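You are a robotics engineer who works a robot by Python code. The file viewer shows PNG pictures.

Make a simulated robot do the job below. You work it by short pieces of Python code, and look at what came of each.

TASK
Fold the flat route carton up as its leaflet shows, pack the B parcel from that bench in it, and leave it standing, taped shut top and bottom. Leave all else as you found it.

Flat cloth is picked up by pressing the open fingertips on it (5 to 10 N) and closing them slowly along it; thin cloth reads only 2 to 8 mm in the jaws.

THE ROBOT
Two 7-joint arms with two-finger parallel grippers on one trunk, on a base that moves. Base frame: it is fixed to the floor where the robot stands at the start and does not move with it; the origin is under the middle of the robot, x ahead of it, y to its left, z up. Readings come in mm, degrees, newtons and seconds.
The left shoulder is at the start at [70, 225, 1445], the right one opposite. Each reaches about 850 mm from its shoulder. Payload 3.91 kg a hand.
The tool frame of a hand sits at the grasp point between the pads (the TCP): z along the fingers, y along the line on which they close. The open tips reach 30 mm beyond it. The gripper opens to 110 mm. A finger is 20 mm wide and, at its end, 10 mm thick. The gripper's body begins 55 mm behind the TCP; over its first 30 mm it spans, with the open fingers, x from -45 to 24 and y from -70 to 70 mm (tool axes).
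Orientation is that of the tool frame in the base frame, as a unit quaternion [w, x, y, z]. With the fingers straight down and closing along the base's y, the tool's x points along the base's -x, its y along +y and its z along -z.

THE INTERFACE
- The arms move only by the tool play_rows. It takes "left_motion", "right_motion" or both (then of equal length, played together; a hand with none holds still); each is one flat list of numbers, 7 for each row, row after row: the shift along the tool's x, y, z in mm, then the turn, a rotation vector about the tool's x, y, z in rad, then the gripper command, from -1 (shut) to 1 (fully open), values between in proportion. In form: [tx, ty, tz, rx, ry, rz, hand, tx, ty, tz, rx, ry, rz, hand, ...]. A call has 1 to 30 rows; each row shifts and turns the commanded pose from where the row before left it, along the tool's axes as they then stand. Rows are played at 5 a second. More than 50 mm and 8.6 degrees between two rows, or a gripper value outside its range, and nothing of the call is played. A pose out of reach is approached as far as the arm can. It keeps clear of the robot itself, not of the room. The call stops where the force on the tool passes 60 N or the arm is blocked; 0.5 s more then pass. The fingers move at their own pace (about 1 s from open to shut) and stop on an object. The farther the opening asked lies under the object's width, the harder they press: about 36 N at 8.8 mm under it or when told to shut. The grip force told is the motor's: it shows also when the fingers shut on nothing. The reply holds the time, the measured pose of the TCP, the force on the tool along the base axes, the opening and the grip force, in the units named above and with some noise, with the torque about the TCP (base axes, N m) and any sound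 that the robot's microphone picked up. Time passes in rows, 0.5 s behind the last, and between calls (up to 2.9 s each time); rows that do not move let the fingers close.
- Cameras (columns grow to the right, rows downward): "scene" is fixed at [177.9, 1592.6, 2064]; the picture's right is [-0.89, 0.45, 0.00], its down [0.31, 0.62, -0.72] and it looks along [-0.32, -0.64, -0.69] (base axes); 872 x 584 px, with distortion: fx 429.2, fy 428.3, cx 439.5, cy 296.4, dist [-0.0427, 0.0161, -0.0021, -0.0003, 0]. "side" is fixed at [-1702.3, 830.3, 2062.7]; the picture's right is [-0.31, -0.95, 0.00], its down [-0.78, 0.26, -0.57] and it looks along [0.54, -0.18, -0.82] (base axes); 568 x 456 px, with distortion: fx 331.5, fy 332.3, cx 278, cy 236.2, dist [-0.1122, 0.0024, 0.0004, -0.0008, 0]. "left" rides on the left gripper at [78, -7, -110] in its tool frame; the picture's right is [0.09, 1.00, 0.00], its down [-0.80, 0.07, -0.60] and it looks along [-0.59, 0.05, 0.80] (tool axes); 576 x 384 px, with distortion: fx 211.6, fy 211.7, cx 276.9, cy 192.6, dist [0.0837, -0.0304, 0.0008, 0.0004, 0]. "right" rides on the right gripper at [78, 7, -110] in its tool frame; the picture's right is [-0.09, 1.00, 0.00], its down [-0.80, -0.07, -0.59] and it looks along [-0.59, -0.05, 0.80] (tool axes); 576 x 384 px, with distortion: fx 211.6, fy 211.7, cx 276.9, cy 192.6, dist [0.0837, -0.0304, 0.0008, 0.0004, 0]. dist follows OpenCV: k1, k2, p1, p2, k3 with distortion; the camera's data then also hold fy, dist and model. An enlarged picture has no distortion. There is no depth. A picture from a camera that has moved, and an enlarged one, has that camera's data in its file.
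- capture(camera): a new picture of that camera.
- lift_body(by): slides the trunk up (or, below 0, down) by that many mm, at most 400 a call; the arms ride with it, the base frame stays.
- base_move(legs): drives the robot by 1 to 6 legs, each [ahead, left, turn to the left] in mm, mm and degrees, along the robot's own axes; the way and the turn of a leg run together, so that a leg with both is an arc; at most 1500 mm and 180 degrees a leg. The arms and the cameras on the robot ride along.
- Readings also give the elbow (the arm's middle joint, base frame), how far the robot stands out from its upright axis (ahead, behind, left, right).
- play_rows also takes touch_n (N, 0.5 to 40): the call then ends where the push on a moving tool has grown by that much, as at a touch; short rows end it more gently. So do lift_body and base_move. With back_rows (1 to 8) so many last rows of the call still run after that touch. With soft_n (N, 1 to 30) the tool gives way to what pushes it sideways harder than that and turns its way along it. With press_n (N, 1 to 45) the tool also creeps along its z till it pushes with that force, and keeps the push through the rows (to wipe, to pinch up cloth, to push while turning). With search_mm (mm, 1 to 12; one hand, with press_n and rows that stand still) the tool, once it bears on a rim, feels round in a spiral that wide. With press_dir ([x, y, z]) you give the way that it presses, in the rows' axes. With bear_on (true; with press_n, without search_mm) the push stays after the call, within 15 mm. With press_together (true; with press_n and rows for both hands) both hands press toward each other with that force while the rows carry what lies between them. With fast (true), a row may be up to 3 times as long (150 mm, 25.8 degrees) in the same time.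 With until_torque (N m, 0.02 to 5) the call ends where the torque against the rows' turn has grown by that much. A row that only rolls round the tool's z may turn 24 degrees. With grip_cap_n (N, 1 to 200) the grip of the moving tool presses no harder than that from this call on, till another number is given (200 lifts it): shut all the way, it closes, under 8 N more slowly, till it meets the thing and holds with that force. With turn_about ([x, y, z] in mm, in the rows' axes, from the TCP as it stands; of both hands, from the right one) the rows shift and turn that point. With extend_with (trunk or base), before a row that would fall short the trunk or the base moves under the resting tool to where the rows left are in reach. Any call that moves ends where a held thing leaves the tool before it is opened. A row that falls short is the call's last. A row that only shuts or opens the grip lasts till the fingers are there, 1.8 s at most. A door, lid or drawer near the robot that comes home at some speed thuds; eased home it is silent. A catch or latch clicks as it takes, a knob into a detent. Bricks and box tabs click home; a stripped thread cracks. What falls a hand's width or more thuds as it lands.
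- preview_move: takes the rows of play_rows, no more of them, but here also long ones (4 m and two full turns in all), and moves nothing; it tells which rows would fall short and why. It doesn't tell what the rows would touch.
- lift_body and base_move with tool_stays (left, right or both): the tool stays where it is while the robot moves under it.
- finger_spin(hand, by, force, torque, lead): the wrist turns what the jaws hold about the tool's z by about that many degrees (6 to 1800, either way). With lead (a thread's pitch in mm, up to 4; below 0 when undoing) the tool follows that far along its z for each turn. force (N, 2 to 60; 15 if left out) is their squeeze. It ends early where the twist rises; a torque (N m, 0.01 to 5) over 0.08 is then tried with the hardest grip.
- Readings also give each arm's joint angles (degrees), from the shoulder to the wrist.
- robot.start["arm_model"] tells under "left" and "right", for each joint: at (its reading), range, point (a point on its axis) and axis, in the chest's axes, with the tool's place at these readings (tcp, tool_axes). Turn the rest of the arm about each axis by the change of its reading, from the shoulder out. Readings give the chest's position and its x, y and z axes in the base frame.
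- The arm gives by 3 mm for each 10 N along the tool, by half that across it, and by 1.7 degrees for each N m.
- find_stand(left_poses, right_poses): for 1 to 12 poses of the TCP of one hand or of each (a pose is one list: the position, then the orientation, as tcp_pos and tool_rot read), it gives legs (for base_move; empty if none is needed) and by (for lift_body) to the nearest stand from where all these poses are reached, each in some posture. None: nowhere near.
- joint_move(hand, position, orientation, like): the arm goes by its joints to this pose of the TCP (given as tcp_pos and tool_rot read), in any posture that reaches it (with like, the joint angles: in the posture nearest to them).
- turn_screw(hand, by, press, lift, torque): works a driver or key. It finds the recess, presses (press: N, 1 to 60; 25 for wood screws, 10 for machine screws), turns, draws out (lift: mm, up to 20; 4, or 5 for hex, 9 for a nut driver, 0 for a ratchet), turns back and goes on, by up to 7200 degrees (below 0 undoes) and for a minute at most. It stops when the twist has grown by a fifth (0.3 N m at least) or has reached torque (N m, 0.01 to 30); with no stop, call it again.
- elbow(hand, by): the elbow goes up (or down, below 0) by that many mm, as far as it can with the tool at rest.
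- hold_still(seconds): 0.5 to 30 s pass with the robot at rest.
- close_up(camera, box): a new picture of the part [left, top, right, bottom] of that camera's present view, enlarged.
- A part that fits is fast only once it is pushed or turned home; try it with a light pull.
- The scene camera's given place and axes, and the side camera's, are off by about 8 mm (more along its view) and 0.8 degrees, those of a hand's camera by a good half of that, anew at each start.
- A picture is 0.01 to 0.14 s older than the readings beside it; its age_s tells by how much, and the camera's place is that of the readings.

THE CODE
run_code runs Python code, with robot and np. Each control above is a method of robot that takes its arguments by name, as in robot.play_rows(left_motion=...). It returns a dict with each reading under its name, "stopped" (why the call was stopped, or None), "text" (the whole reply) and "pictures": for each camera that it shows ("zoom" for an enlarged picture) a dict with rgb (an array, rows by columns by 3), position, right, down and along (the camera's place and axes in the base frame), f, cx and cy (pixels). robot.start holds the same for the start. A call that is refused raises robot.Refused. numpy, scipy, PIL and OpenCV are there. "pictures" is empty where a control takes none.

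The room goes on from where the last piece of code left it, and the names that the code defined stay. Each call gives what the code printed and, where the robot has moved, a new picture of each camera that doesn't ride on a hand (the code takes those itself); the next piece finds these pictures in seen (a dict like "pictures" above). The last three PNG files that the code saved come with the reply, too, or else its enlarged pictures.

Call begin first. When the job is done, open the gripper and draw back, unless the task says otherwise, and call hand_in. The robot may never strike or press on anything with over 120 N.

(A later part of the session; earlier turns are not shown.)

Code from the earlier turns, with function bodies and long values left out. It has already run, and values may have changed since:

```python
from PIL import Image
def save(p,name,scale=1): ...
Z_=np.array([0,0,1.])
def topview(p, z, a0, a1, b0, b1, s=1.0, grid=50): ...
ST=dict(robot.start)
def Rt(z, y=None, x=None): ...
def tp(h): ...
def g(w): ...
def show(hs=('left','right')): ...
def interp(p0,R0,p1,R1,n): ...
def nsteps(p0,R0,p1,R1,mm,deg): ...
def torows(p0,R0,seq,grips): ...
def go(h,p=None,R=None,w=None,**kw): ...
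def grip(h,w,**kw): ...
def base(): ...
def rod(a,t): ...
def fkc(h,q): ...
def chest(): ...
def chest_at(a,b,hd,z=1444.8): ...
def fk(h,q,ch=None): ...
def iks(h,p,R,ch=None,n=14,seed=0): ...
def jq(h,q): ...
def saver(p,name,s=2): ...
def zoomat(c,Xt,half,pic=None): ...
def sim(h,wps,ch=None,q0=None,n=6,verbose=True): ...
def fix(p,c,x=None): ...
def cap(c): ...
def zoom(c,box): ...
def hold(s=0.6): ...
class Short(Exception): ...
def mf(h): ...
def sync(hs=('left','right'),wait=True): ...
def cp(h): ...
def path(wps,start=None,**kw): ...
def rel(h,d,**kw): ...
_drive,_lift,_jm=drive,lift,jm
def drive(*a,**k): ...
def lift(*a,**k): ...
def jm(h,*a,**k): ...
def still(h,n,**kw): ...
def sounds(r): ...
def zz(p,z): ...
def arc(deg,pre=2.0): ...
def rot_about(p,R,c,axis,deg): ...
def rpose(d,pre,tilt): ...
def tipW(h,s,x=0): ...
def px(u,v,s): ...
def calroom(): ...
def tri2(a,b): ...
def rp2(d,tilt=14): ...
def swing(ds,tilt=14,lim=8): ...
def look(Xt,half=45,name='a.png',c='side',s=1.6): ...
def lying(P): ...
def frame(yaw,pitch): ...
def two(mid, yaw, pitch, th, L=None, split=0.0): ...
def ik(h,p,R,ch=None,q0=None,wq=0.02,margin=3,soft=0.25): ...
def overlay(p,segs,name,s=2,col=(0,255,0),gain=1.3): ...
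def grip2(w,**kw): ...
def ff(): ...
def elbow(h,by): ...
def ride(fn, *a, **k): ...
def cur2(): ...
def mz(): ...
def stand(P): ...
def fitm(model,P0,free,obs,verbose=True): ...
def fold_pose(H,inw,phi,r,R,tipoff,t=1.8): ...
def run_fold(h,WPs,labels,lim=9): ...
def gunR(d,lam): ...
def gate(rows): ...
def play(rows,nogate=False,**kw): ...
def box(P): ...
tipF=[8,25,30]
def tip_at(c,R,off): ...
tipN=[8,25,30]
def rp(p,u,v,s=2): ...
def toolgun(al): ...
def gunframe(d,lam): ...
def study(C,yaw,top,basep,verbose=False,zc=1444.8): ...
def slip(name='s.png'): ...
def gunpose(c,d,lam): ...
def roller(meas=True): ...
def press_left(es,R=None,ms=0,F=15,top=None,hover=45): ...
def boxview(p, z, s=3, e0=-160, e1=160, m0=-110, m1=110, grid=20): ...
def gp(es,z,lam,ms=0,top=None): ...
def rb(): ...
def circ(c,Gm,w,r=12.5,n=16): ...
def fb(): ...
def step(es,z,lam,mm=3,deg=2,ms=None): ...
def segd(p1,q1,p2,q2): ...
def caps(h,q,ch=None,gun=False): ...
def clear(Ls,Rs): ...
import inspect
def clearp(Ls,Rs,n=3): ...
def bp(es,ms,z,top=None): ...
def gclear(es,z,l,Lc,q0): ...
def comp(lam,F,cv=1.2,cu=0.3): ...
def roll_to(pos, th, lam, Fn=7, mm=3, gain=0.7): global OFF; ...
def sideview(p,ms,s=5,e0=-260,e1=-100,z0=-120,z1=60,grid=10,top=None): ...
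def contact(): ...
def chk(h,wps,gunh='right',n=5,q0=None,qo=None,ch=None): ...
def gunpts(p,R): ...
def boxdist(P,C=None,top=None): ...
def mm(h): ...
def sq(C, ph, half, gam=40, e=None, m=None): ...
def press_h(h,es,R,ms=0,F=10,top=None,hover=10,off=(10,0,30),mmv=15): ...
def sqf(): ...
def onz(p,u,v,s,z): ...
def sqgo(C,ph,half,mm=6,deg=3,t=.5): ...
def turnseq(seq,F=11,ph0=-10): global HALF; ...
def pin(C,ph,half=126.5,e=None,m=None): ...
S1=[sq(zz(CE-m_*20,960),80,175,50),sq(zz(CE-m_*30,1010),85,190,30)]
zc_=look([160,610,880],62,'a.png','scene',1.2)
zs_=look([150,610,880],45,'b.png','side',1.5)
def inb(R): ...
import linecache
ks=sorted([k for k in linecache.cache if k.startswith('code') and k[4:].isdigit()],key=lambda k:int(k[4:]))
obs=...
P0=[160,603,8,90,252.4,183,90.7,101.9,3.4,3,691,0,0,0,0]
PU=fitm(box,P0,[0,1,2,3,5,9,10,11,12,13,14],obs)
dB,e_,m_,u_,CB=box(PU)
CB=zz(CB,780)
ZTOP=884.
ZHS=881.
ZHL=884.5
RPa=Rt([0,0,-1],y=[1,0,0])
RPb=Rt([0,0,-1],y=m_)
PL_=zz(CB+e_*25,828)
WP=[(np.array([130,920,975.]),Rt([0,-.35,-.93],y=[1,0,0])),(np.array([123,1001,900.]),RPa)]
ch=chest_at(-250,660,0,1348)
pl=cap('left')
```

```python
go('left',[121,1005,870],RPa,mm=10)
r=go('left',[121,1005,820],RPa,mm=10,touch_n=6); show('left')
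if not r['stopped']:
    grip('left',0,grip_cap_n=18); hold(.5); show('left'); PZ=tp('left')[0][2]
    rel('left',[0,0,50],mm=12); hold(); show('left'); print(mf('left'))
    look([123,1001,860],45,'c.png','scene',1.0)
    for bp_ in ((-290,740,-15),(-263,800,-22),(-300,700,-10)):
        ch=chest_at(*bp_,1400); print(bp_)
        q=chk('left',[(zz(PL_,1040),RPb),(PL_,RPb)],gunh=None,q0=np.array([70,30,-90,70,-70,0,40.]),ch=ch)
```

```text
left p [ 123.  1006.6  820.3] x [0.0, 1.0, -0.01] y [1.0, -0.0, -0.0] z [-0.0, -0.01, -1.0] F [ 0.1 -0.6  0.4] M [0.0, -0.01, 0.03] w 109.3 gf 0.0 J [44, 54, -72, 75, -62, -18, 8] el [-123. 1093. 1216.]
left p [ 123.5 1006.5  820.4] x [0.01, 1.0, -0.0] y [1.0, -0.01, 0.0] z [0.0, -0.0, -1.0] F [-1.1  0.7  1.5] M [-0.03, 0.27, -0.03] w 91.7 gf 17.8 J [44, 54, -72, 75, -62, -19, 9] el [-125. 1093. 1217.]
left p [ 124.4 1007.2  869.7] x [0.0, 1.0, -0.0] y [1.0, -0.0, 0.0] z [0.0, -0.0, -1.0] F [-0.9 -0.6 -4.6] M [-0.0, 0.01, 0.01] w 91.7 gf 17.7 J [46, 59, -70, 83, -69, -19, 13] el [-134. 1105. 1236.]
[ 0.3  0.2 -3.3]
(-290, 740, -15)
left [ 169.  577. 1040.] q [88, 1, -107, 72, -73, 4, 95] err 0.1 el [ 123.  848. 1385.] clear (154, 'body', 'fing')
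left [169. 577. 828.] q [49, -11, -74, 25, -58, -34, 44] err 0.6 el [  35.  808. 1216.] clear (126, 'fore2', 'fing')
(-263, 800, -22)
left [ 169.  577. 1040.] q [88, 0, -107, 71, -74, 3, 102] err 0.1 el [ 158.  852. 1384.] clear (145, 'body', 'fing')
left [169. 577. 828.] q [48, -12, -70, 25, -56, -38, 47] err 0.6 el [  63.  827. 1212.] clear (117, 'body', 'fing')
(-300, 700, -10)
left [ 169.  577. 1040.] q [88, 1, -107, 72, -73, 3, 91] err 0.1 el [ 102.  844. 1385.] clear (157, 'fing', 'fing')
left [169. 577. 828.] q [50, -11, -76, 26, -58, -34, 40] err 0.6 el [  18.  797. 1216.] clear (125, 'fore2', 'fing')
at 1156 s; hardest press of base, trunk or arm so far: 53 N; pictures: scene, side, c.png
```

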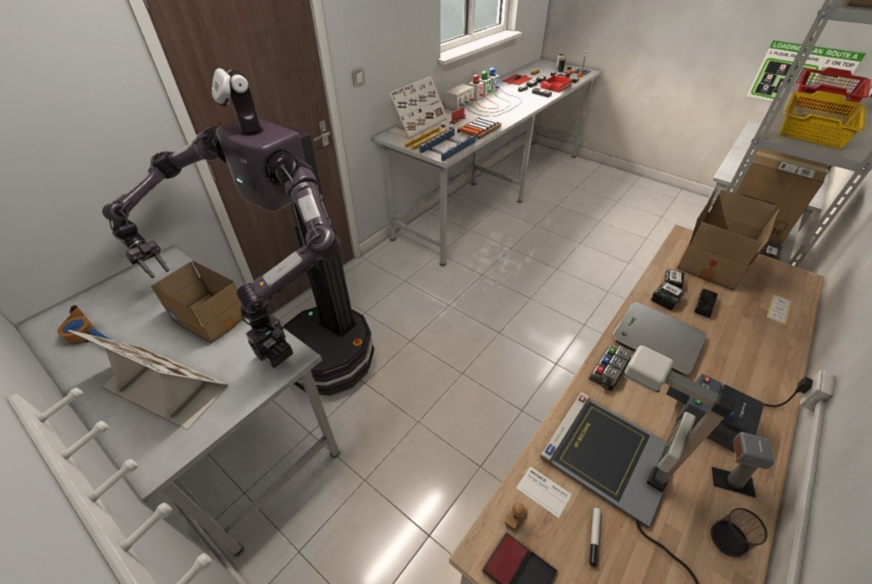

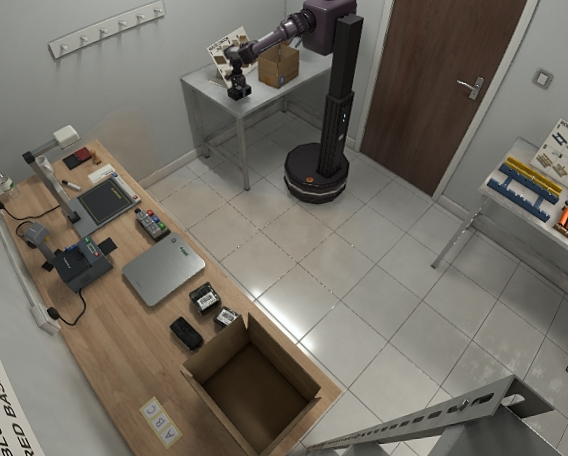

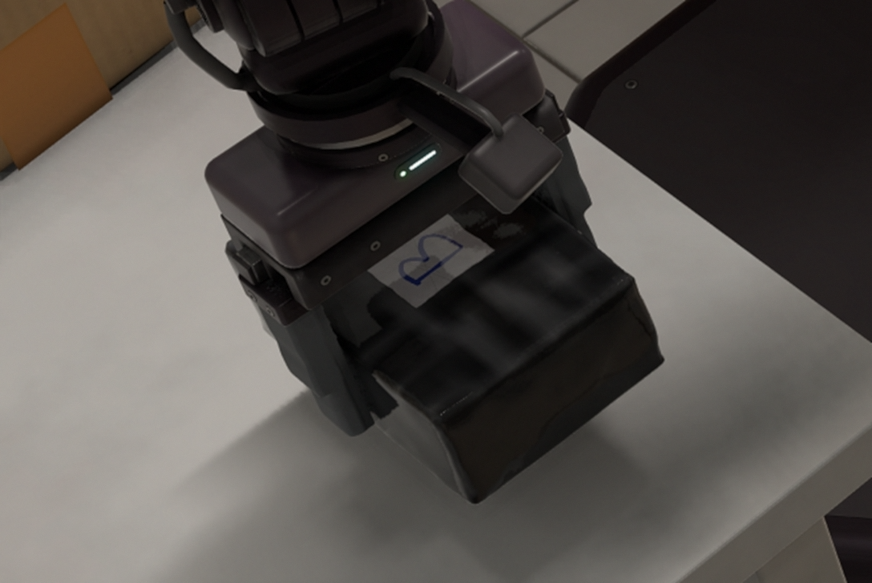

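```python
lift(1440-chest()[0][2]); show()
QRrest=np.array([-28,22,0,135,0,-65,0.])
qa=np.array(ST['right_joint angles'],float); Lc=caps('left',np.array(ST['left_joint angles'],float))
for t in np.linspace(0,1,7):
    q=qa+(QRrest-qa)*t; p,R,pts=fk('right',q); P=np.array([p+R@np.array(x,float) for x in ([0,35,30],[0,-35,30],[103,0,-110],[0,70,-55],[0,-70,-55])])
    print(round(t,2),p.round(),'el',pts[3].round(),'box %.0f'%boxdist(P,top=974),clearp(caps('right',q),Lc,1))
for bp_ in ((-300,630,-20),(-300,630,-28)):
    print(bp_); q=chk('left',[(zz(PL_,1040),RPb),(zz(PL_,980),RPb)],gunh=None,q0=np.array([70,30,-90,70,-70,0,40.]),ch=chest_at(*bp_,1440),qo=QRrest)
    q=chk('left',[(PL_,RPb)],gunh=None,q0=q,ch=chest_at(*bp_,1290),qo=QRrest)
```

```text
chest z 1435.5
left p [ 124.1 1007.3  960.1] x [0.0, 1.0, -0.0] y [1.0, -0.0, 0.0] z [0.0, -0.0, -1.0] F [ 0.   0.3 -3.7] M [0.03, 0.01, 0.01] w 91.7 gf 17.5 J [48, 59, -71, 84, -69, -18, 14] el [-132. 1106. 1330.]
right p [ 209.4  403.6 1065.3] x [0.23, -0.61, -0.76] y [-0.97, -0.14, -0.18] z [0.0, 0.78, -0.63] F [-0.4 -0.4  0. ] M [-0.0, -0.03, 0.01] w 50.1 gf 0.0 J [45, 58, -57, 77, -66, 30, 1] el [ -75.  163. 1320.]
0.0 [ 207.  403. 1067.] el [ -75.  165. 1322.] box 84 [(334, 'upper', 'upper')]
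0.17 [ 210.  484. 1043.] el [ -88.  183. 1279.] box 38 [(334, 'upper', 'upper')]
0.33 [ 216.  542. 1051.] el [-115.  201. 1239.] box 42 [(334, 'upper', 'upper')]
0.5 [ 224.  561. 1076.] el [-155.  221. 1206.] box 67 [(334, 'upper', 'upper')]
0.67 [ 224.  531. 1101.] el [-205.  241. 1183.] box 93 [(334, 'upper', 'upper')]
0.83 [ 202.  462. 1113.] el [-263.  263. 1175.] box 106 [(334, 'upper', 'upper')]
1.0 [ 143.  379. 1114.] el [-323.  285. 1181.] box 123 [(334, 'upper', 'upper')]
(-300, 630, -20)
left [ 169.  577. 1040.] q [80, 29, -103, 92, -73, -9, 91] err 0.0 el [ 139.  848. 1390.] clear (240, 'body', 'body')
left [169. 577. 980.] q [75, 26, -106, 85, -66, -12, 87] err 0.0 el [ 134.  836. 1362.] clear (241, 'body', 'body')
left [169. 577. 828.] q [74, 26, -106, 85, -66, -12, 87] err 0.0 el [ 133.  835. 1211.] clear (253, 'body', 'body')
(-300, 630, -28)
left [ 169.  577. 1040.] q [79, 42, -101, 100, -73, -12, 94] err 0.0 el [ 160.  850. 1390.] clear (294, 'body', 'body')
left [169. 577. 980.] q [73, 39, -105, 93, -65, -14, 89] err 0.0 el [ 156.  838. 1363.] clear (296, 'body', 'body')
left [169. 577. 828.] q [73, 38, -105, 93, -65, -15, 89] err 0.0 el [ 156.  837. 1212.] clear (306, 'body', 'body')
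at 1158 s; hardest press of base, trunk or arm so far: 53 N; pictures: scene, side
```

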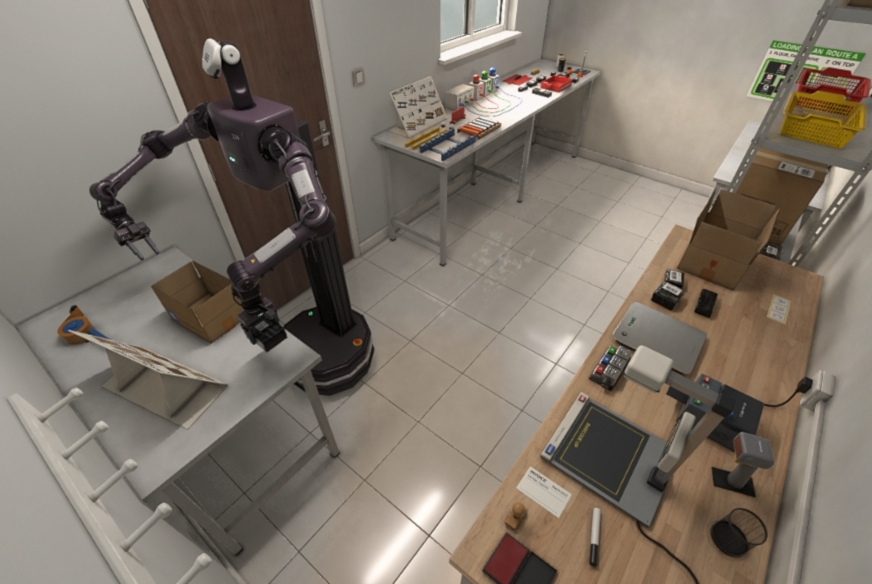

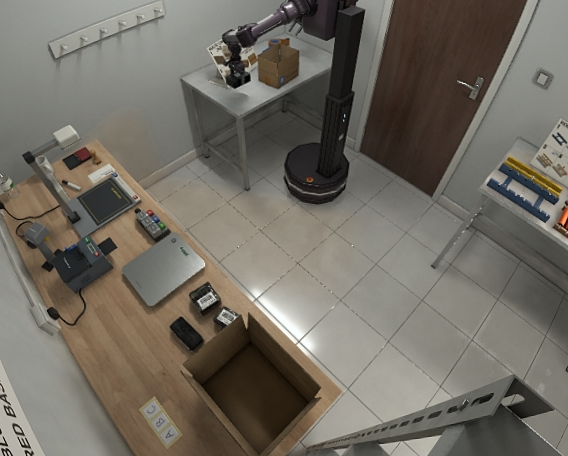

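```python
rel('right',[-10,10,35],mm=15); go('left',[135,960,1042],RPa,mm=15); hold(.5)
jq('right',QRrest); show()
drive(-300,632,-20); show()
chk('left',[(zz(PL_,1042),RPb)],gunh=None)
go('left',zz(PL_,1042),RPb,mm=15,deg=4); hold(.5); show('left')
pl=cap('left'); segs=[(dB['Nl3'],dB['Nr3']),(dB['Fl3'],dB['Fr3']),(dB['Ln3'],dB['Lf3']),(dB['Rn3'],dB['Rf3'])]
overlay(pl,segs,'a.png',1.6); look([165,602,960],75,'b.png','scene',1.2); look([165,602,960],55,'c.png','side',1.5)
```

```text
left p [ 134.6  960.7 1042.9] x [0.0, 1.0, -0.0] y [1.0, -0.0, 0.0] z [0.0, -0.0, -1.0] F [-0.8 -0.4 -3.1] M [-0.03, -0.03, -0.01] w 91.7 gf 18.2 J [64, 59, -80, 95, -78, -14, 29] el [-107. 1107. 1369.]
right p [ 143.2  380.3 1118.4] x [-0.69, -0.4, -0.6] y [-0.23, 0.91, -0.33] z [0.68, -0.09, -0.72] F [ 0.  -1.1 -0.4] M [0.0, 0.0, -0.02] w 50.1 gf 0.1 J [-29, 23, 0, 136, 1, -65, 0] el [-326.  285. 1186.]
base [-304.8  628.3  -20.1]
left p [ 234.4  768.  1042.2] x [0.4, 0.92, -0.0] y [0.92, -0.4, 0.0] z [0.0, -0.0, -1.0] F [ 0.  -0.1 -4.2] M [0.02, 0.01, 0.03] w 91.7 gf 17.3 J [64, 59, -80, 95, -78, -14, 29] el [  72.  998. 1368.]
right p [  11.1  230.8 1117.1] x [-0.79, -0.09, -0.61] y [0.15, 0.93, -0.33] z [0.59, -0.35, -0.72] F [ 0.7 -0.4  0.1] M [-0.01, -0.0, -0.04] w 50.1 gf 0.0 J [-29, 23, 0, 135, 1, -65, 0] el [-458.  327. 1186.]
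left [ 169.  577. 1042.] q [82, 29, -104, 92, -72, -8, 92] err 0.0 el [ 139.  847. 1394.] clear (238, 'body', 'body')
left p [ 167.9  577.4 1042.3] x [-0.15, 0.99, 0.0] y [0.99, 0.15, -0.0] z [-0.0, 0.0, -1.0] F [-0.3 -0.5 -3.4] M [-0.02, -0.02, 0.0] w 91.7 gf 17.6 J [80, 29, -102, 93, -74, -9, 92] el [ 136.  852. 1390.]
at 1172 s; hardest press of base, trunk or arm so far: 53 N; pictures: scene, side, a.png, b.png, c.png
```

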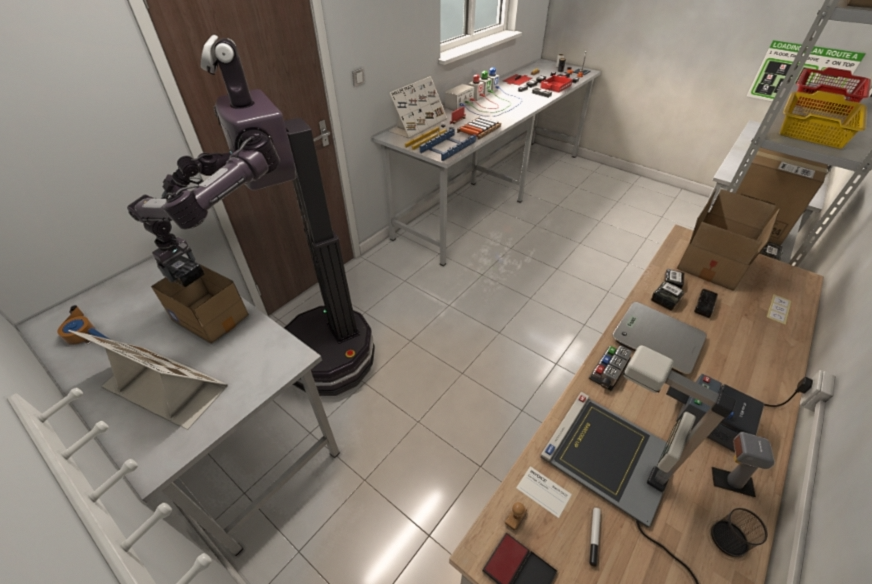

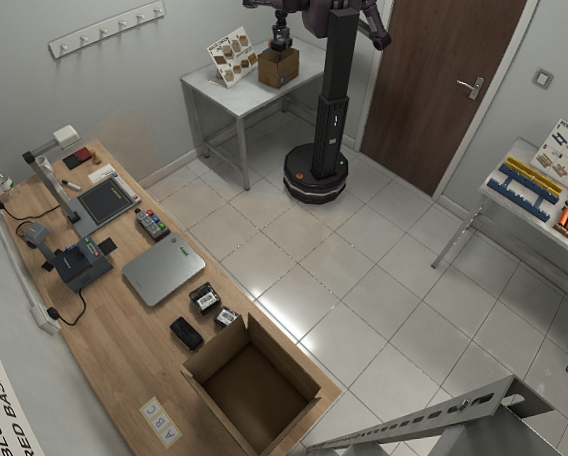

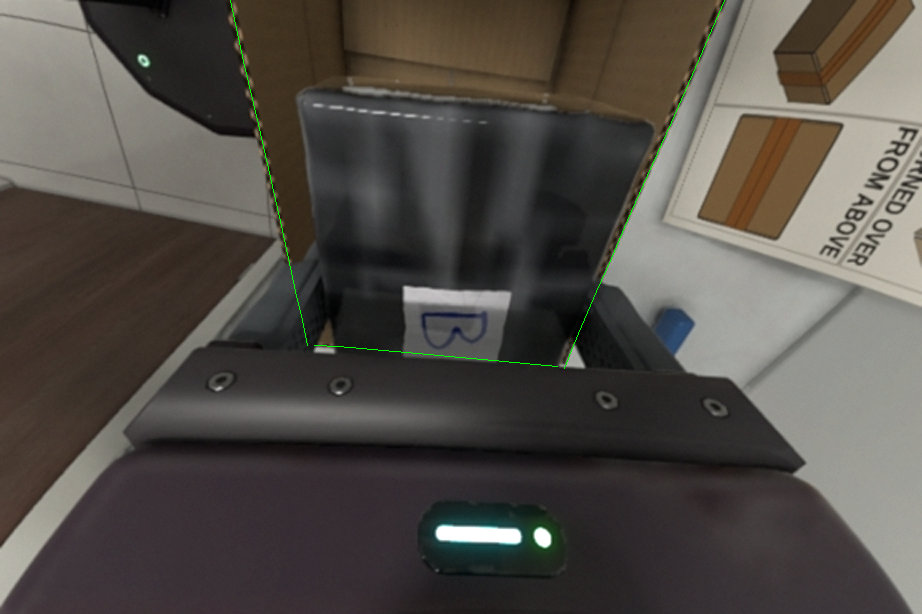

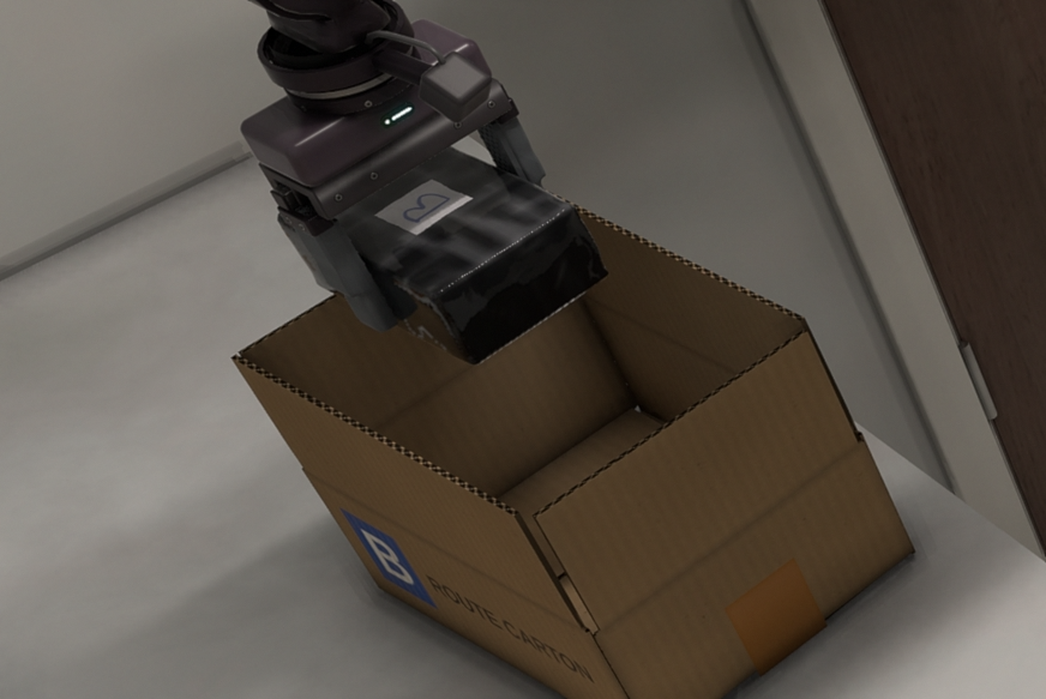

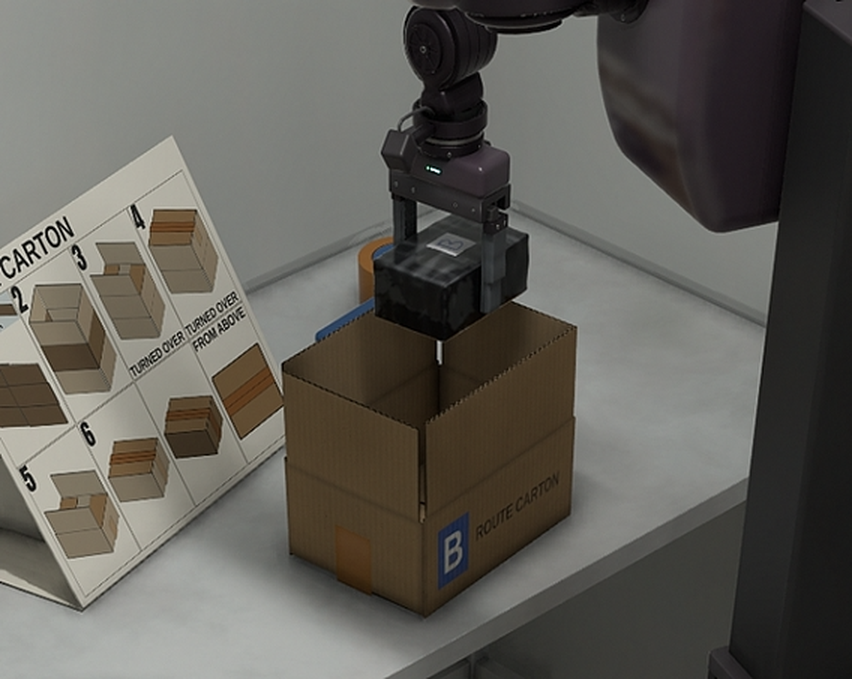

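```python
PL_=zz(CB+e_*5,828)
go('left',zz(PL_,990),RPb,mm=10,touch_n=4); 
r=lift(-145,touch_n=4) if 'touch_n' in inspect.getsource(_lift) or '**' in inspect.getsource(_lift) else lift(-145)
show(); look([165,602,900],70,'b.png','scene',1.2)
```

```text
chest z 1294.5
left p [165.8 596.  847.8] x [-0.15, 0.99, 0.0] y [0.99, 0.15, -0.0] z [-0.0, 0.0, -1.0] F [-0.1 -0.5 -2.6] M [-0.01, 0.03, -0.01] w 91.7 gf 17.9 J [76, 31, -106, 90, -67, -12, 88] el [ 130.  857. 1226.]
right p [  9.5 230.2 971.6] x [-0.79, -0.09, -0.61] y [0.15, 0.93, -0.33] z [0.59, -0.35, -0.72] F [ 0.1 -0.3  0.5] M [0.03, -0.01, 0.0] w 50.1 gf 0.0 J [-29, 22, 0, 136, 0, -65, 0] el [-463.  327. 1043.]
at 1185 s; hardest press of base, trunk or arm so far: 53 N; pictures: scene, side, b.png
```

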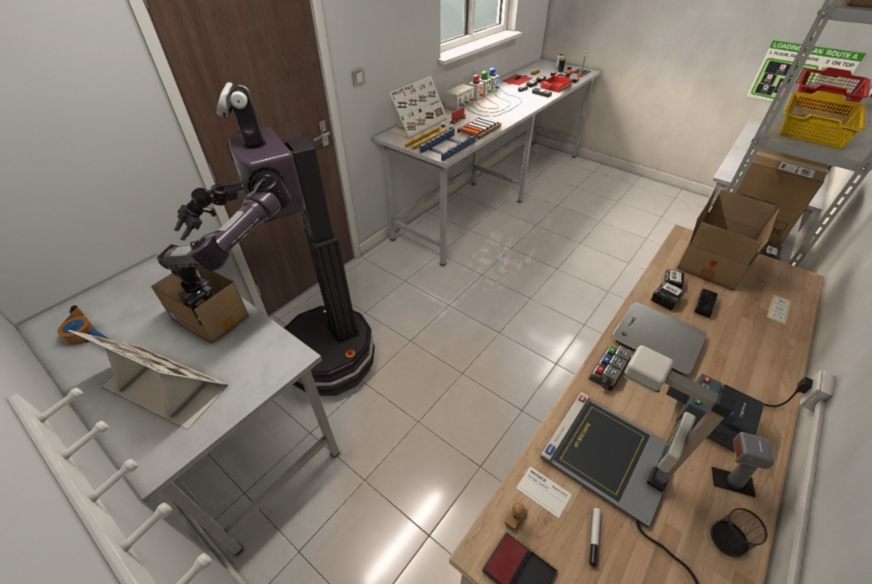

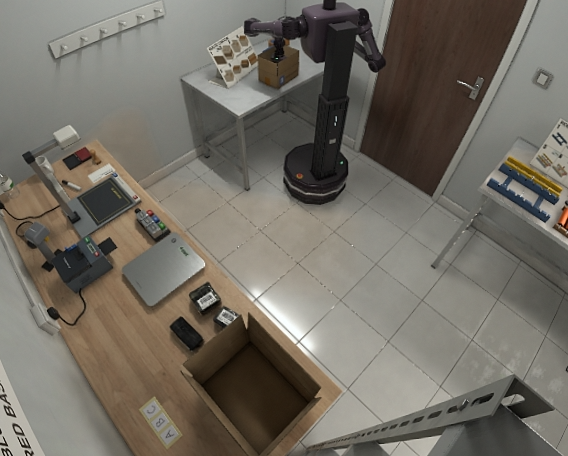

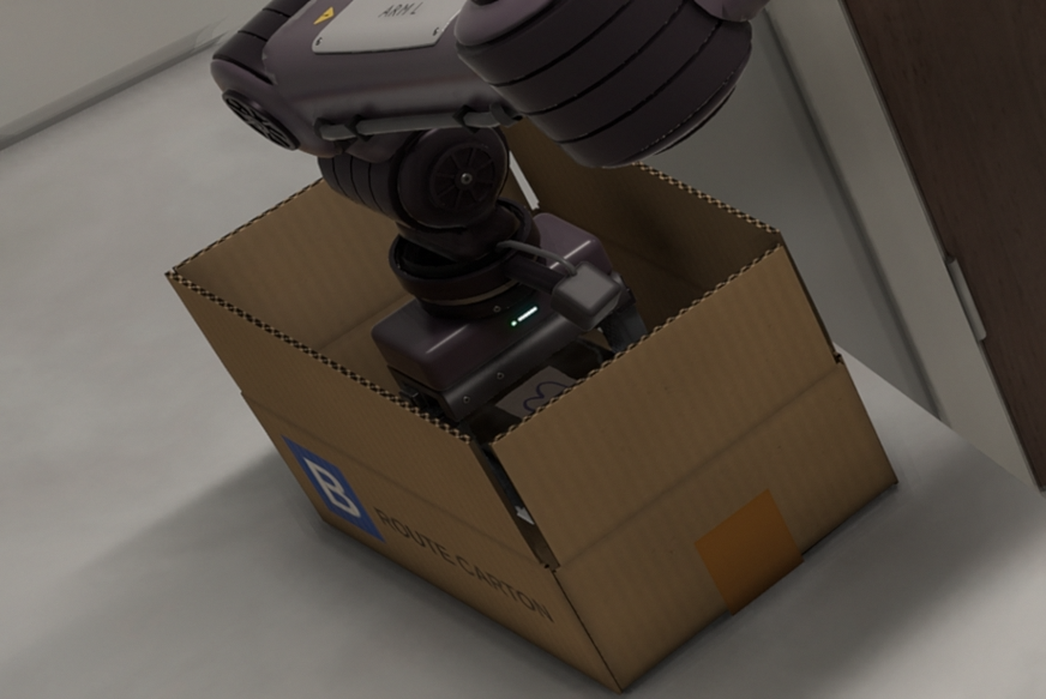

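```python
p0,R0=cp('left')
for z in (836,831,828.5,826.5,824.5,823):
    go('left',zz(p0,z),R0,mm=3); hold(.6); f=mf('left'); print(z,tp('left')[0],f)
    if f[2]>-0.8: break
assert f[2]>-0.8
grip('left',106,grip_cap_n=200); hold(.6); print(mf('left'))
go('left',zz(p0,880),R0,mm=6); hold(.5); print(mf('left'))
pl=cap('left'); save(pl,'a.png',1.4)
lift(145); show()
pl=cap('left'); save(pl,'b.png',1.4); zc_=look([165,602,900],70,'c.png','scene',1.2)
```

```text
836 [164.6 595.6 834. ] [-0.4 -0.1 -3.2]
831 [165.5 595.8 830.8] [ 0.2 -0.2 -3.5]
828.5 [165.3 594.6 828.6] [ 0.2  0.2 -1.2]
826.5 [165.3 594.6 828.5] [-0.4  0.7  4. ]
[ 0.3 -0.2  0.4]
[0.4 0.4 0.2]
chest z 1438.4
left p [ 164.9  595.4 1023.8] x [-0.15, 0.99, 0.0] y [0.99, 0.15, 0.0] z [0.0, 0.0, -1.0] F [ 0.1  0.3 -0.1] M [-0.0, -0.01, -0.01] w 106.1 gf 0.0 J [79, 32, -104, 94, -71, -10, 90] el [ 132.  866. 1383.]
right p [   9.1  231.2 1118. ] x [-0.79, -0.09, -0.61] y [0.15, 0.93, -0.33] z [0.59, -0.35, -0.72] F [0.1 0.6 0.3] M [0.01, 0.03, -0.02] w 50.1 gf 0.0 J [-29, 22, 0, 136, 1, -65, 0] el [-458.  328. 1186.]
at 1197 s; hardest press of base, trunk or arm so far: 53 N; pictures: scene, side, a.png, b.png, c.png
```

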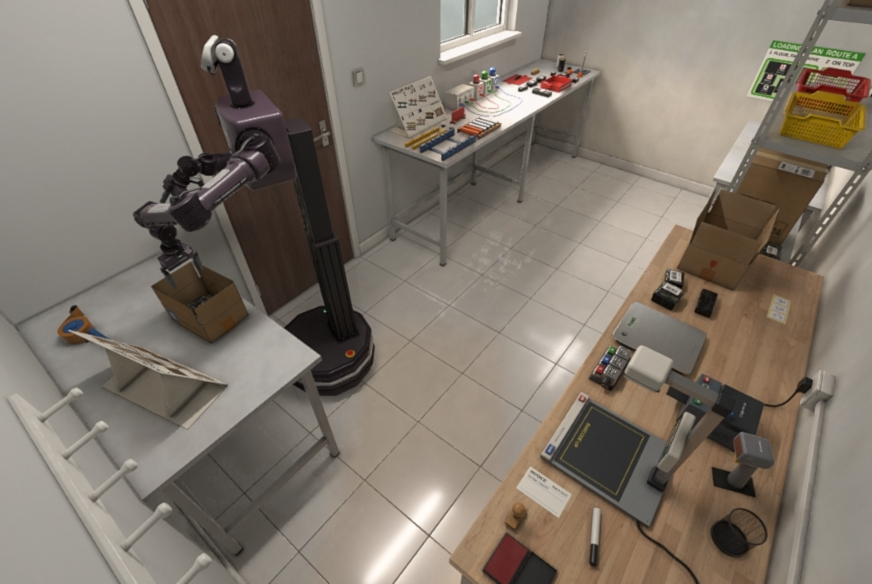

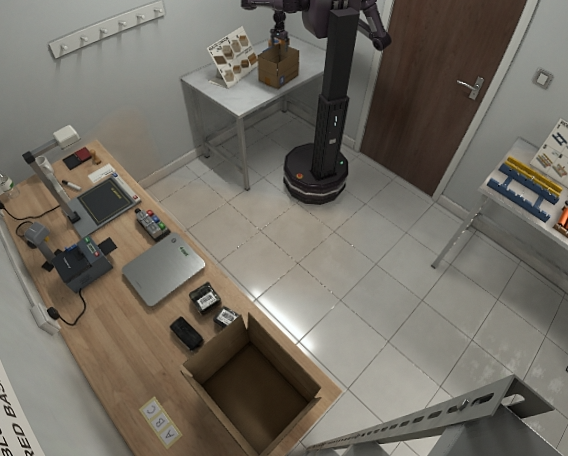

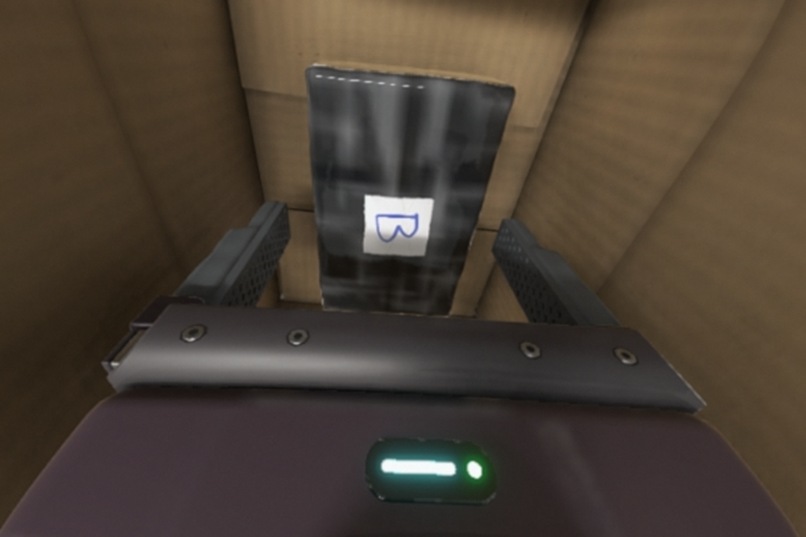

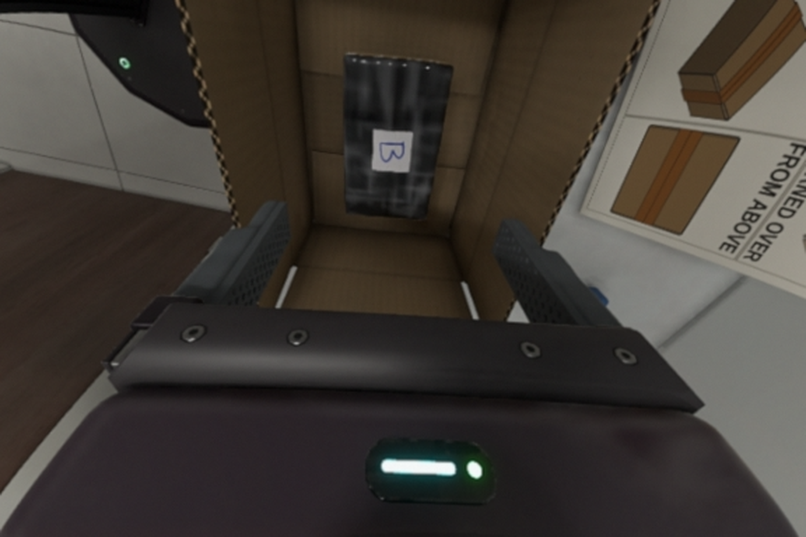

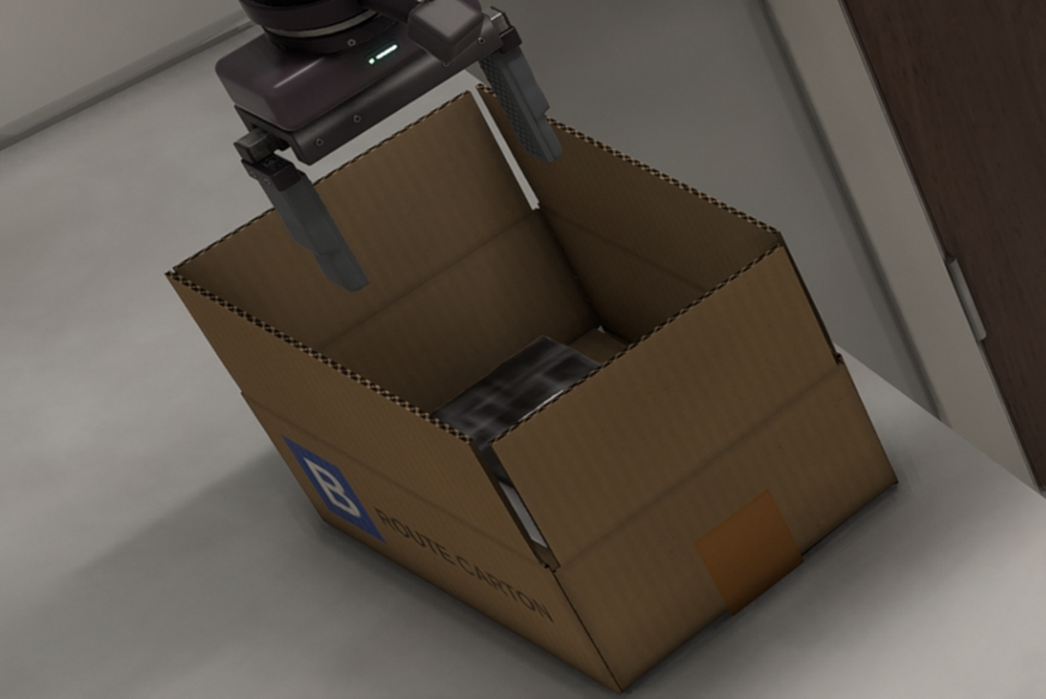

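```python
al=np.radians(38)
RSL=Rt(e_*np.sin(al)-Z_*np.cos(al),x=-e_); RSR=Rt(-e_*np.sin(al)-Z_*np.cos(al),x=e_)
# short walls are skewed by 2 deg: inward normal
nS=np.cross(u_,Z_); nS=nS*np.sign(nS@e_)
HLs=zz(CB-e_*126.2,ZHS); HRs=zz(CB+e_*126.2,ZHS)
def tipc(R,n):
    # the corner of the fingertip that leads along -n (n: the flap's outward normal)
    return np.array([-10. if R[:,0]@n>0 else 10.,0,30])
def sfold(ph,r=60,gap=0):
    out={}
    for h,H,inw,R in (('left',HLs,e_,RSL),('right',HRs,-e_,RSR)):
        a=np.radians(ph); n=-inw*np.cos(a)+Z_*np.sin(a)
        out[h]=fold_pose(H,inw,ph,r,R,tipc(R,n),t=1.8+gap)
    return out
RN=Rt(-e_*0.707-Z_*0.707,x=e_); RF=Rt(e_*0.42-Z_*0.907,x=-e_)
PN=zz(CB+e_*(92-3.3)-m_*90,ZHS+59.5); HF=zz(CB+m_*91,ZHL); HNr=zz(CB-m_*91+e_*70,ZTOP-1.5)
for bp_,zc2 in (((-375,610,2),1350),((-360,660,-5),1350),((-340,680,-8),1380)):
    ch=chest_at(*bp_,zc2); print(bp_,zc2)
    for h,q,WW in (('left',[40,30,-60,80,-60,-10,40],[sfold(0)['left'],sfold(111)['left'],fold_pose(HF,-m_,-12,64,RF,tipF),fold_pose(HF,-m_,90,64,RF,tipF)]),
                   ('right',[30,35,-40,80,-60,10,10],[sfold(0)['right'],sfold(111)['right'],(PN,RN),fold_pose(HNr,m_,88,62,RN,tipN)])):
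        q=np.array(q,float)
        for w in WW:
            q,er=ik(h,*w,ch,q,wq=0.03); pts=fk(h,q,ch)[2]
            print('  ',h,w[0].round(),q.round().astype(int).tolist(),'%.1f'%er,'el',pts[3].round())
```

```text
(-375, 610, 2) 1350
   left [142. 755. 958.] [46, 42, -55, 81, -66, 1, 29] 0.0 el [-143. 1032. 1194.]
   left [153. 681. 891.] [45, 28, -61, 68, -58, -2, 24] 0.0 el [-117.  973. 1165.]
   left [244. 620. 977.] [69, 4, -68, 36, -70, -7, 29] 0.0 el [ -29.  851. 1251.]
   left [166. 608. 917.] [56, 14, -69, 61, -65, -15, 37] 0.0 el [ -66.  903. 1191.]
   right [188. 449. 958.] [63, 36, -73, 56, -73, 20, 8] 0.0 el [ -62.  234. 1242.]
   right [177. 523. 891.] [58, 26, -75, 50, -64, 16, 9] 0.0 el [ -55.  281. 1207.]
   right [ 89. 501. 940.] [47, 48, -66, 85, -61, 16, 20] 0.0 el [-127.  184. 1210.]
   right [174. 517. 913.] [59, 30, -77, 53, -63, 26, 10] 0.0 el [ -59.  263. 1215.]
(-360, 660, -5) 1350
   left [142. 755. 958.] [38, 49, -52, 93, -60, -2, 37] 0.0 el [-113. 1082. 1193.]
   left [153. 681. 891.] [39, 35, -59, 79, -53, -7, 32] 0.0 el [ -88. 1020. 1157.]
   left [244. 620. 977.] [64, 13, -64, 52, -70, -14, 39] 0.0 el [   3.  906. 1227.]
   left [166. 608. 917.] [52, 19, -66, 70, -63, -20, 45] 0.0 el [ -31.  940. 1177.]
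   right [188. 449. 958.] [70, 29, -85, 47, -73, 29, 2] 0.1 el [ -65.  279. 1261.]
   right [177. 523. 891.] [63, 21, -85, 44, -64, 24, 6] 0.0 el [ -61.  319. 1222.]
   right [ 89. 501. 940.] [55, 45, -76, 80, -62, 22, 15] 0.0 el [-139.  216. 1225.]
   right [174. 517. 913.] [65, 25, -89, 47, -62, 35, 8] 0.0 el [ -64.  302. 1233.]
(-340, 680, -8) 1380
   left [142. 755. 958.] [32, 52, -53, 97, -53, -4, 38] 0.0 el [ -93. 1102. 1218.]
   left [153. 681. 891.] [34, 36, -59, 81, -47, -9, 31] 0.0 el [ -69. 1035. 1176.]
   left [244. 620. 977.] [58, 17, -63, 59, -67, -17, 41] 0.0 el [  22.  928. 1233.]
   left [166. 608. 917.] [47, 21, -66, 73, -59, -23, 45] 0.0 el [ -13.  954. 1190.]
   right [188. 449. 958.] [68, 26, -87, 41, -73, 30, -3] 0.1 el [ -59.  302. 1277.]
   right [177. 523. 891.] [61, 17, -87, 37, -64, 26, 0] 0.0 el [ -56.  346. 1239.]
   right [ 89. 501. 940.] [53, 42, -77, 76, -62, 22, 10] 0.0 el [-138.  236. 1243.]
   right [174. 517. 913.] [64, 21, -93, 41, -60, 38, 4] 0.0 el [ -58.  326. 1252.]
at 1197 s; hardest press of base, trunk or arm so far: 53 N; pictures: none, as the robot has not moved
```

```python
def sfold(ph,r=66,gap=0):
    out={}
    for h,H,inw,R in (('left',HLs,e_,RSL),('right',HRs,-e_,RSR)):
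        a=np.radians(ph); n=-inw*np.cos(a)+Z_*np.sin(a)
        out[h]=fold_pose(H,inw,ph,r,R,[0,0,30],t=1.8+gap+10*abs(R[:,0]@n))
    return out
rel('left',[0,0,22],mm=10); grip2(30)
drive(-355,650,-4); show()
pre=sfold(0,gap=45)
qR,er=ik('right',pre['right'][0]+Z_*85,RSR,None,np.array([70,35,-85,55,-73,29,2.]),wq=0.02); print(qR,er)
qa=np.array(ST['right_joint angles'],float); Lc=caps('left',np.array(ST['left_joint angles'],float))
def handpts(p,R): return np.array([p+R@np.array(x,float) for x in ([0,30,30],[0,-30,30],[103,0,-110],[24,70,-55],[24,-70,-55],[-45,70,-55],[-45,-70,-55])])
for t in np.linspace(0,1,7):
    q=qa+(qR-qa)*t; p,R,pts=fk('right',q)
    print(round(t,2),p.round(),'el',pts[3].round(),'box %.0f'%boxdist(handpts(p,R),top=974),clearp(caps('right',q),Lc,1))
chk('left',[(pre['left'][0]+Z_*85,RSL)],gunh=None);
```

```text
base [-353.5  653.7   -3.6]
left p [ 105.1  752.8 1046.5] x [-0.42, 0.91, 0.0] y [0.91, 0.42, 0.0] z [0.0, 0.0, -1.0] F [ 0.1 -0.4 -0.5] M [0.0, 0.01, -0.02] w 29.9 gf 0.1 J [81, 33, -102, 97, -74, -10, 92] el [  -4. 1004. 1395.]
right p [  61.1  356.8 1117.8] x [-0.73, -0.31, -0.6] y [-0.12, 0.93, -0.33] z [0.67, -0.17, -0.72] F [-0.8 -0.6  0.1] M [-0.0, -0.03, 0.02] w 30.0 gf 0.1 J [-28, 22, 0, 136, 0, -65, 0] el [-419.  317. 1186.]
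[ 73.4  35.  -91.5  48.3 -72.1  35.2   1.1] 0.00520359705107932
0.0 [  57.  359. 1120.] el [-417.  320. 1186.] box 139 [(252, 'body', 'body')]
0.17 [ 138.  482. 1101.] el [-339.  310. 1166.] box 98 [(154, 'body', 'body')]
0.33 [ 164.  594. 1079.] el [-260.  299. 1169.] box 76 [(83, 'body', 'body')]
0.5 [ 157.  648. 1039.] el [-187.  288. 1195.] box 35 [(73, 'fing', 'fing')]
0.67 [ 150.  621. 1000.] el [-127.  277. 1240.] box 0 [(95, 'fing', 'fing')]
0.83 [165. 528. 997.] el [ -83.  267. 1298.] box 0 [(186, 'fing', 'fing')]
1.0 [ 195.  405. 1056.] el [ -59.  256. 1365.] box 77 [(296, 'fing', 'body')]
left [ 135.  799. 1056.] q [73, 61, -100, 99, -38, 14, 49] err 0.0 el [ -98. 1118. 1388.] clear (273, 'body', 'body')
at 1203 s; hardest press of base, trunk or arm so far: 53 N; pictures: scene, side
```

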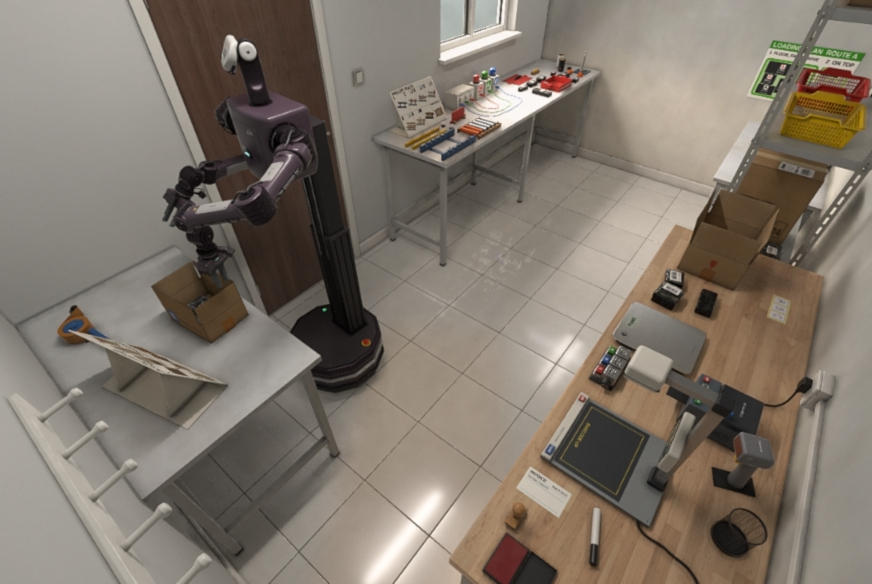

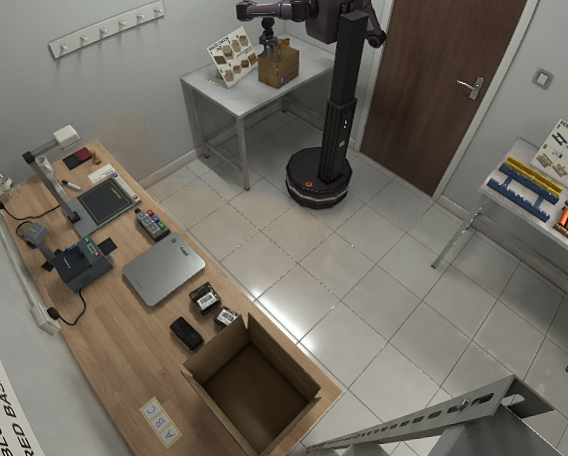

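```python
tgt=(pre['right'][0]+Z_*60,RSR); p0,R0=tp('right')
W_=interp(p0,R0,*tgt,4)
q=chk('right',W_,gunh=None); print([boxdist(handpts(*w),top=974).round() for w in W_])
r=go('right',*tgt,preview=True,mm=15,deg=5)
```

```text
right [  95.  369. 1096.] q [-8, 7, 22, 120, -72, -59, 21] err 0.1 el [-320.  385. 1143.] clear (254, 'body', 'body')
right [ 128.  381. 1074.] q [5, 39, -1, 103, -73, -29, 30] err 0.1 el [-265.  236. 1208.] clear (267, 'body', 'body')
right [ 162.  393. 1052.] q [34, 47, -35, 79, -73, -3, 17] err 0.0 el [-175.  207. 1273.] clear (284, 'body', 'body')
right [ 195.  405. 1031.] q [70, 32, -90, 42, -73, 34, -3] err 0.1 el [ -54.  271. 1350.] clear (300, 'fing', 'body')
[np.float64(110.0), np.float64(88.0), np.float64(72.0), np.float64(61.0)]
every row is in reach
at 1203 s; hardest press of base, trunk or arm so far: 53 N; pictures: scene, side
```

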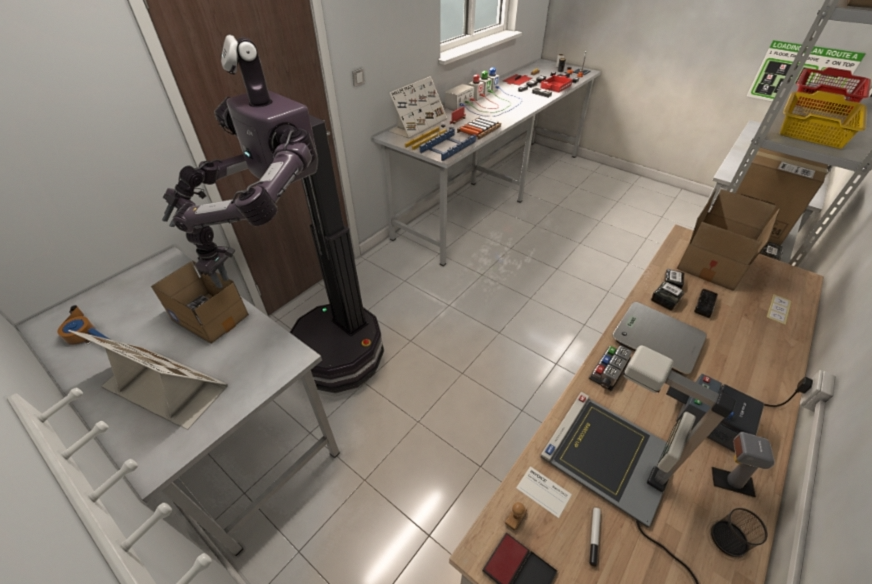

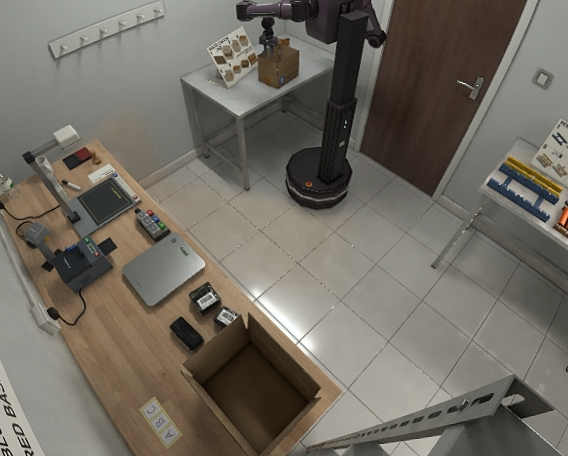

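```python
elbow('right',40); sync('right')
for w in W_:
    go('right',*w,mm=15,deg=5); print(ST['right_joint angles'],fk('right',ST['right_joint angles'])[2][3].round())
go('left',pre['left'][0]+Z_*70,RSL,mm=15,deg=5); hold(.5)
lift(1365-chest()[0][2]); show()
path([sfold(0,gap=14)],mm=10); hold(.5); show()
pl=cap('left'); pr=cap('right'); segs=[(dB['Nl3'],dB['Nr3']),(dB['Fl3'],dB['Fr3']),(dB['Ln3'],dB['Lf3']),(dB['Rn3'],dB['Rf3']),(dB['Ln2'],dB['Lf2']),(dB['Rn2'],dB['Rf2'])]
overlay(pl,segs,'a.png',1.5); overlay(pr,segs,'b.png',1.5); look([165,602,920],80,'c.png','scene',1.2)
```

```text
[-12.2, 26.3, 11.9, 122.3, -62.3, -50.1, 33.6] [-340.  291. 1173.]
[4.2, 40.6, -1.7, 105.0, -70.9, -27.6, 31.2] [-270.  228. 1213.]
[31.6, 45.8, -30.4, 80.6, -74.7, -6.2, 16.9] [-176.  211. 1264.]
[64.4, 30.4, -70.5, 37.9, -82.1, 19.4, -10.7] [ -56.  274. 1326.]
chest z 1367.9
left p [136.  801.2 967.2] x [-0.12, 0.78, -0.62] y [0.99, 0.15, 0.0] z [0.09, -0.61, -0.79] F [0.7 0.2 0.2] M [0.0, 0.0, -0.03] w 29.9 gf 0.1 J [71, 61, -101, 98, -36, 13, 47] el [-100. 1114. 1308.]
right p [197.  406.5 957.9] x [0.12, -0.78, -0.61] y [-0.99, -0.15, -0.0] z [-0.09, 0.61, -0.79] F [ 0.7  0.3 -0.4] M [-0.03, 0.0, -0.01] w 30.0 gf 0.0 J [64, 30, -69, 36, -83, 18, -12] el [ -59.  276. 1256.]
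left p [138.7 768.6 970.6] x [-0.12, 0.78, -0.62] y [0.99, 0.15, 0.0] z [0.1, -0.61, -0.79] F [ 0.   0.3 -0.7] M [-0.01, 0.0, -0.02] w 29.9 gf 0.0 J [71, 57, -99, 99, -36, 10, 50] el [ -86. 1105. 1302.]
right p [189.  434.7 970.4] x [0.11, -0.78, -0.62] y [-0.99, -0.15, 0.0] z [-0.09, 0.61, -0.79] F [ 0.2  0.1 -0.9] M [-0.02, -0.01, 0.01] w 30.0 gf 0.1 J [64, 34, -73, 51, -78, 21, 0] el [ -68.  262. 1259.]
at 1218 s; hardest press of base, trunk or arm so far: 53 N; pictures: scene, side, a.png, b.png, c.png
```

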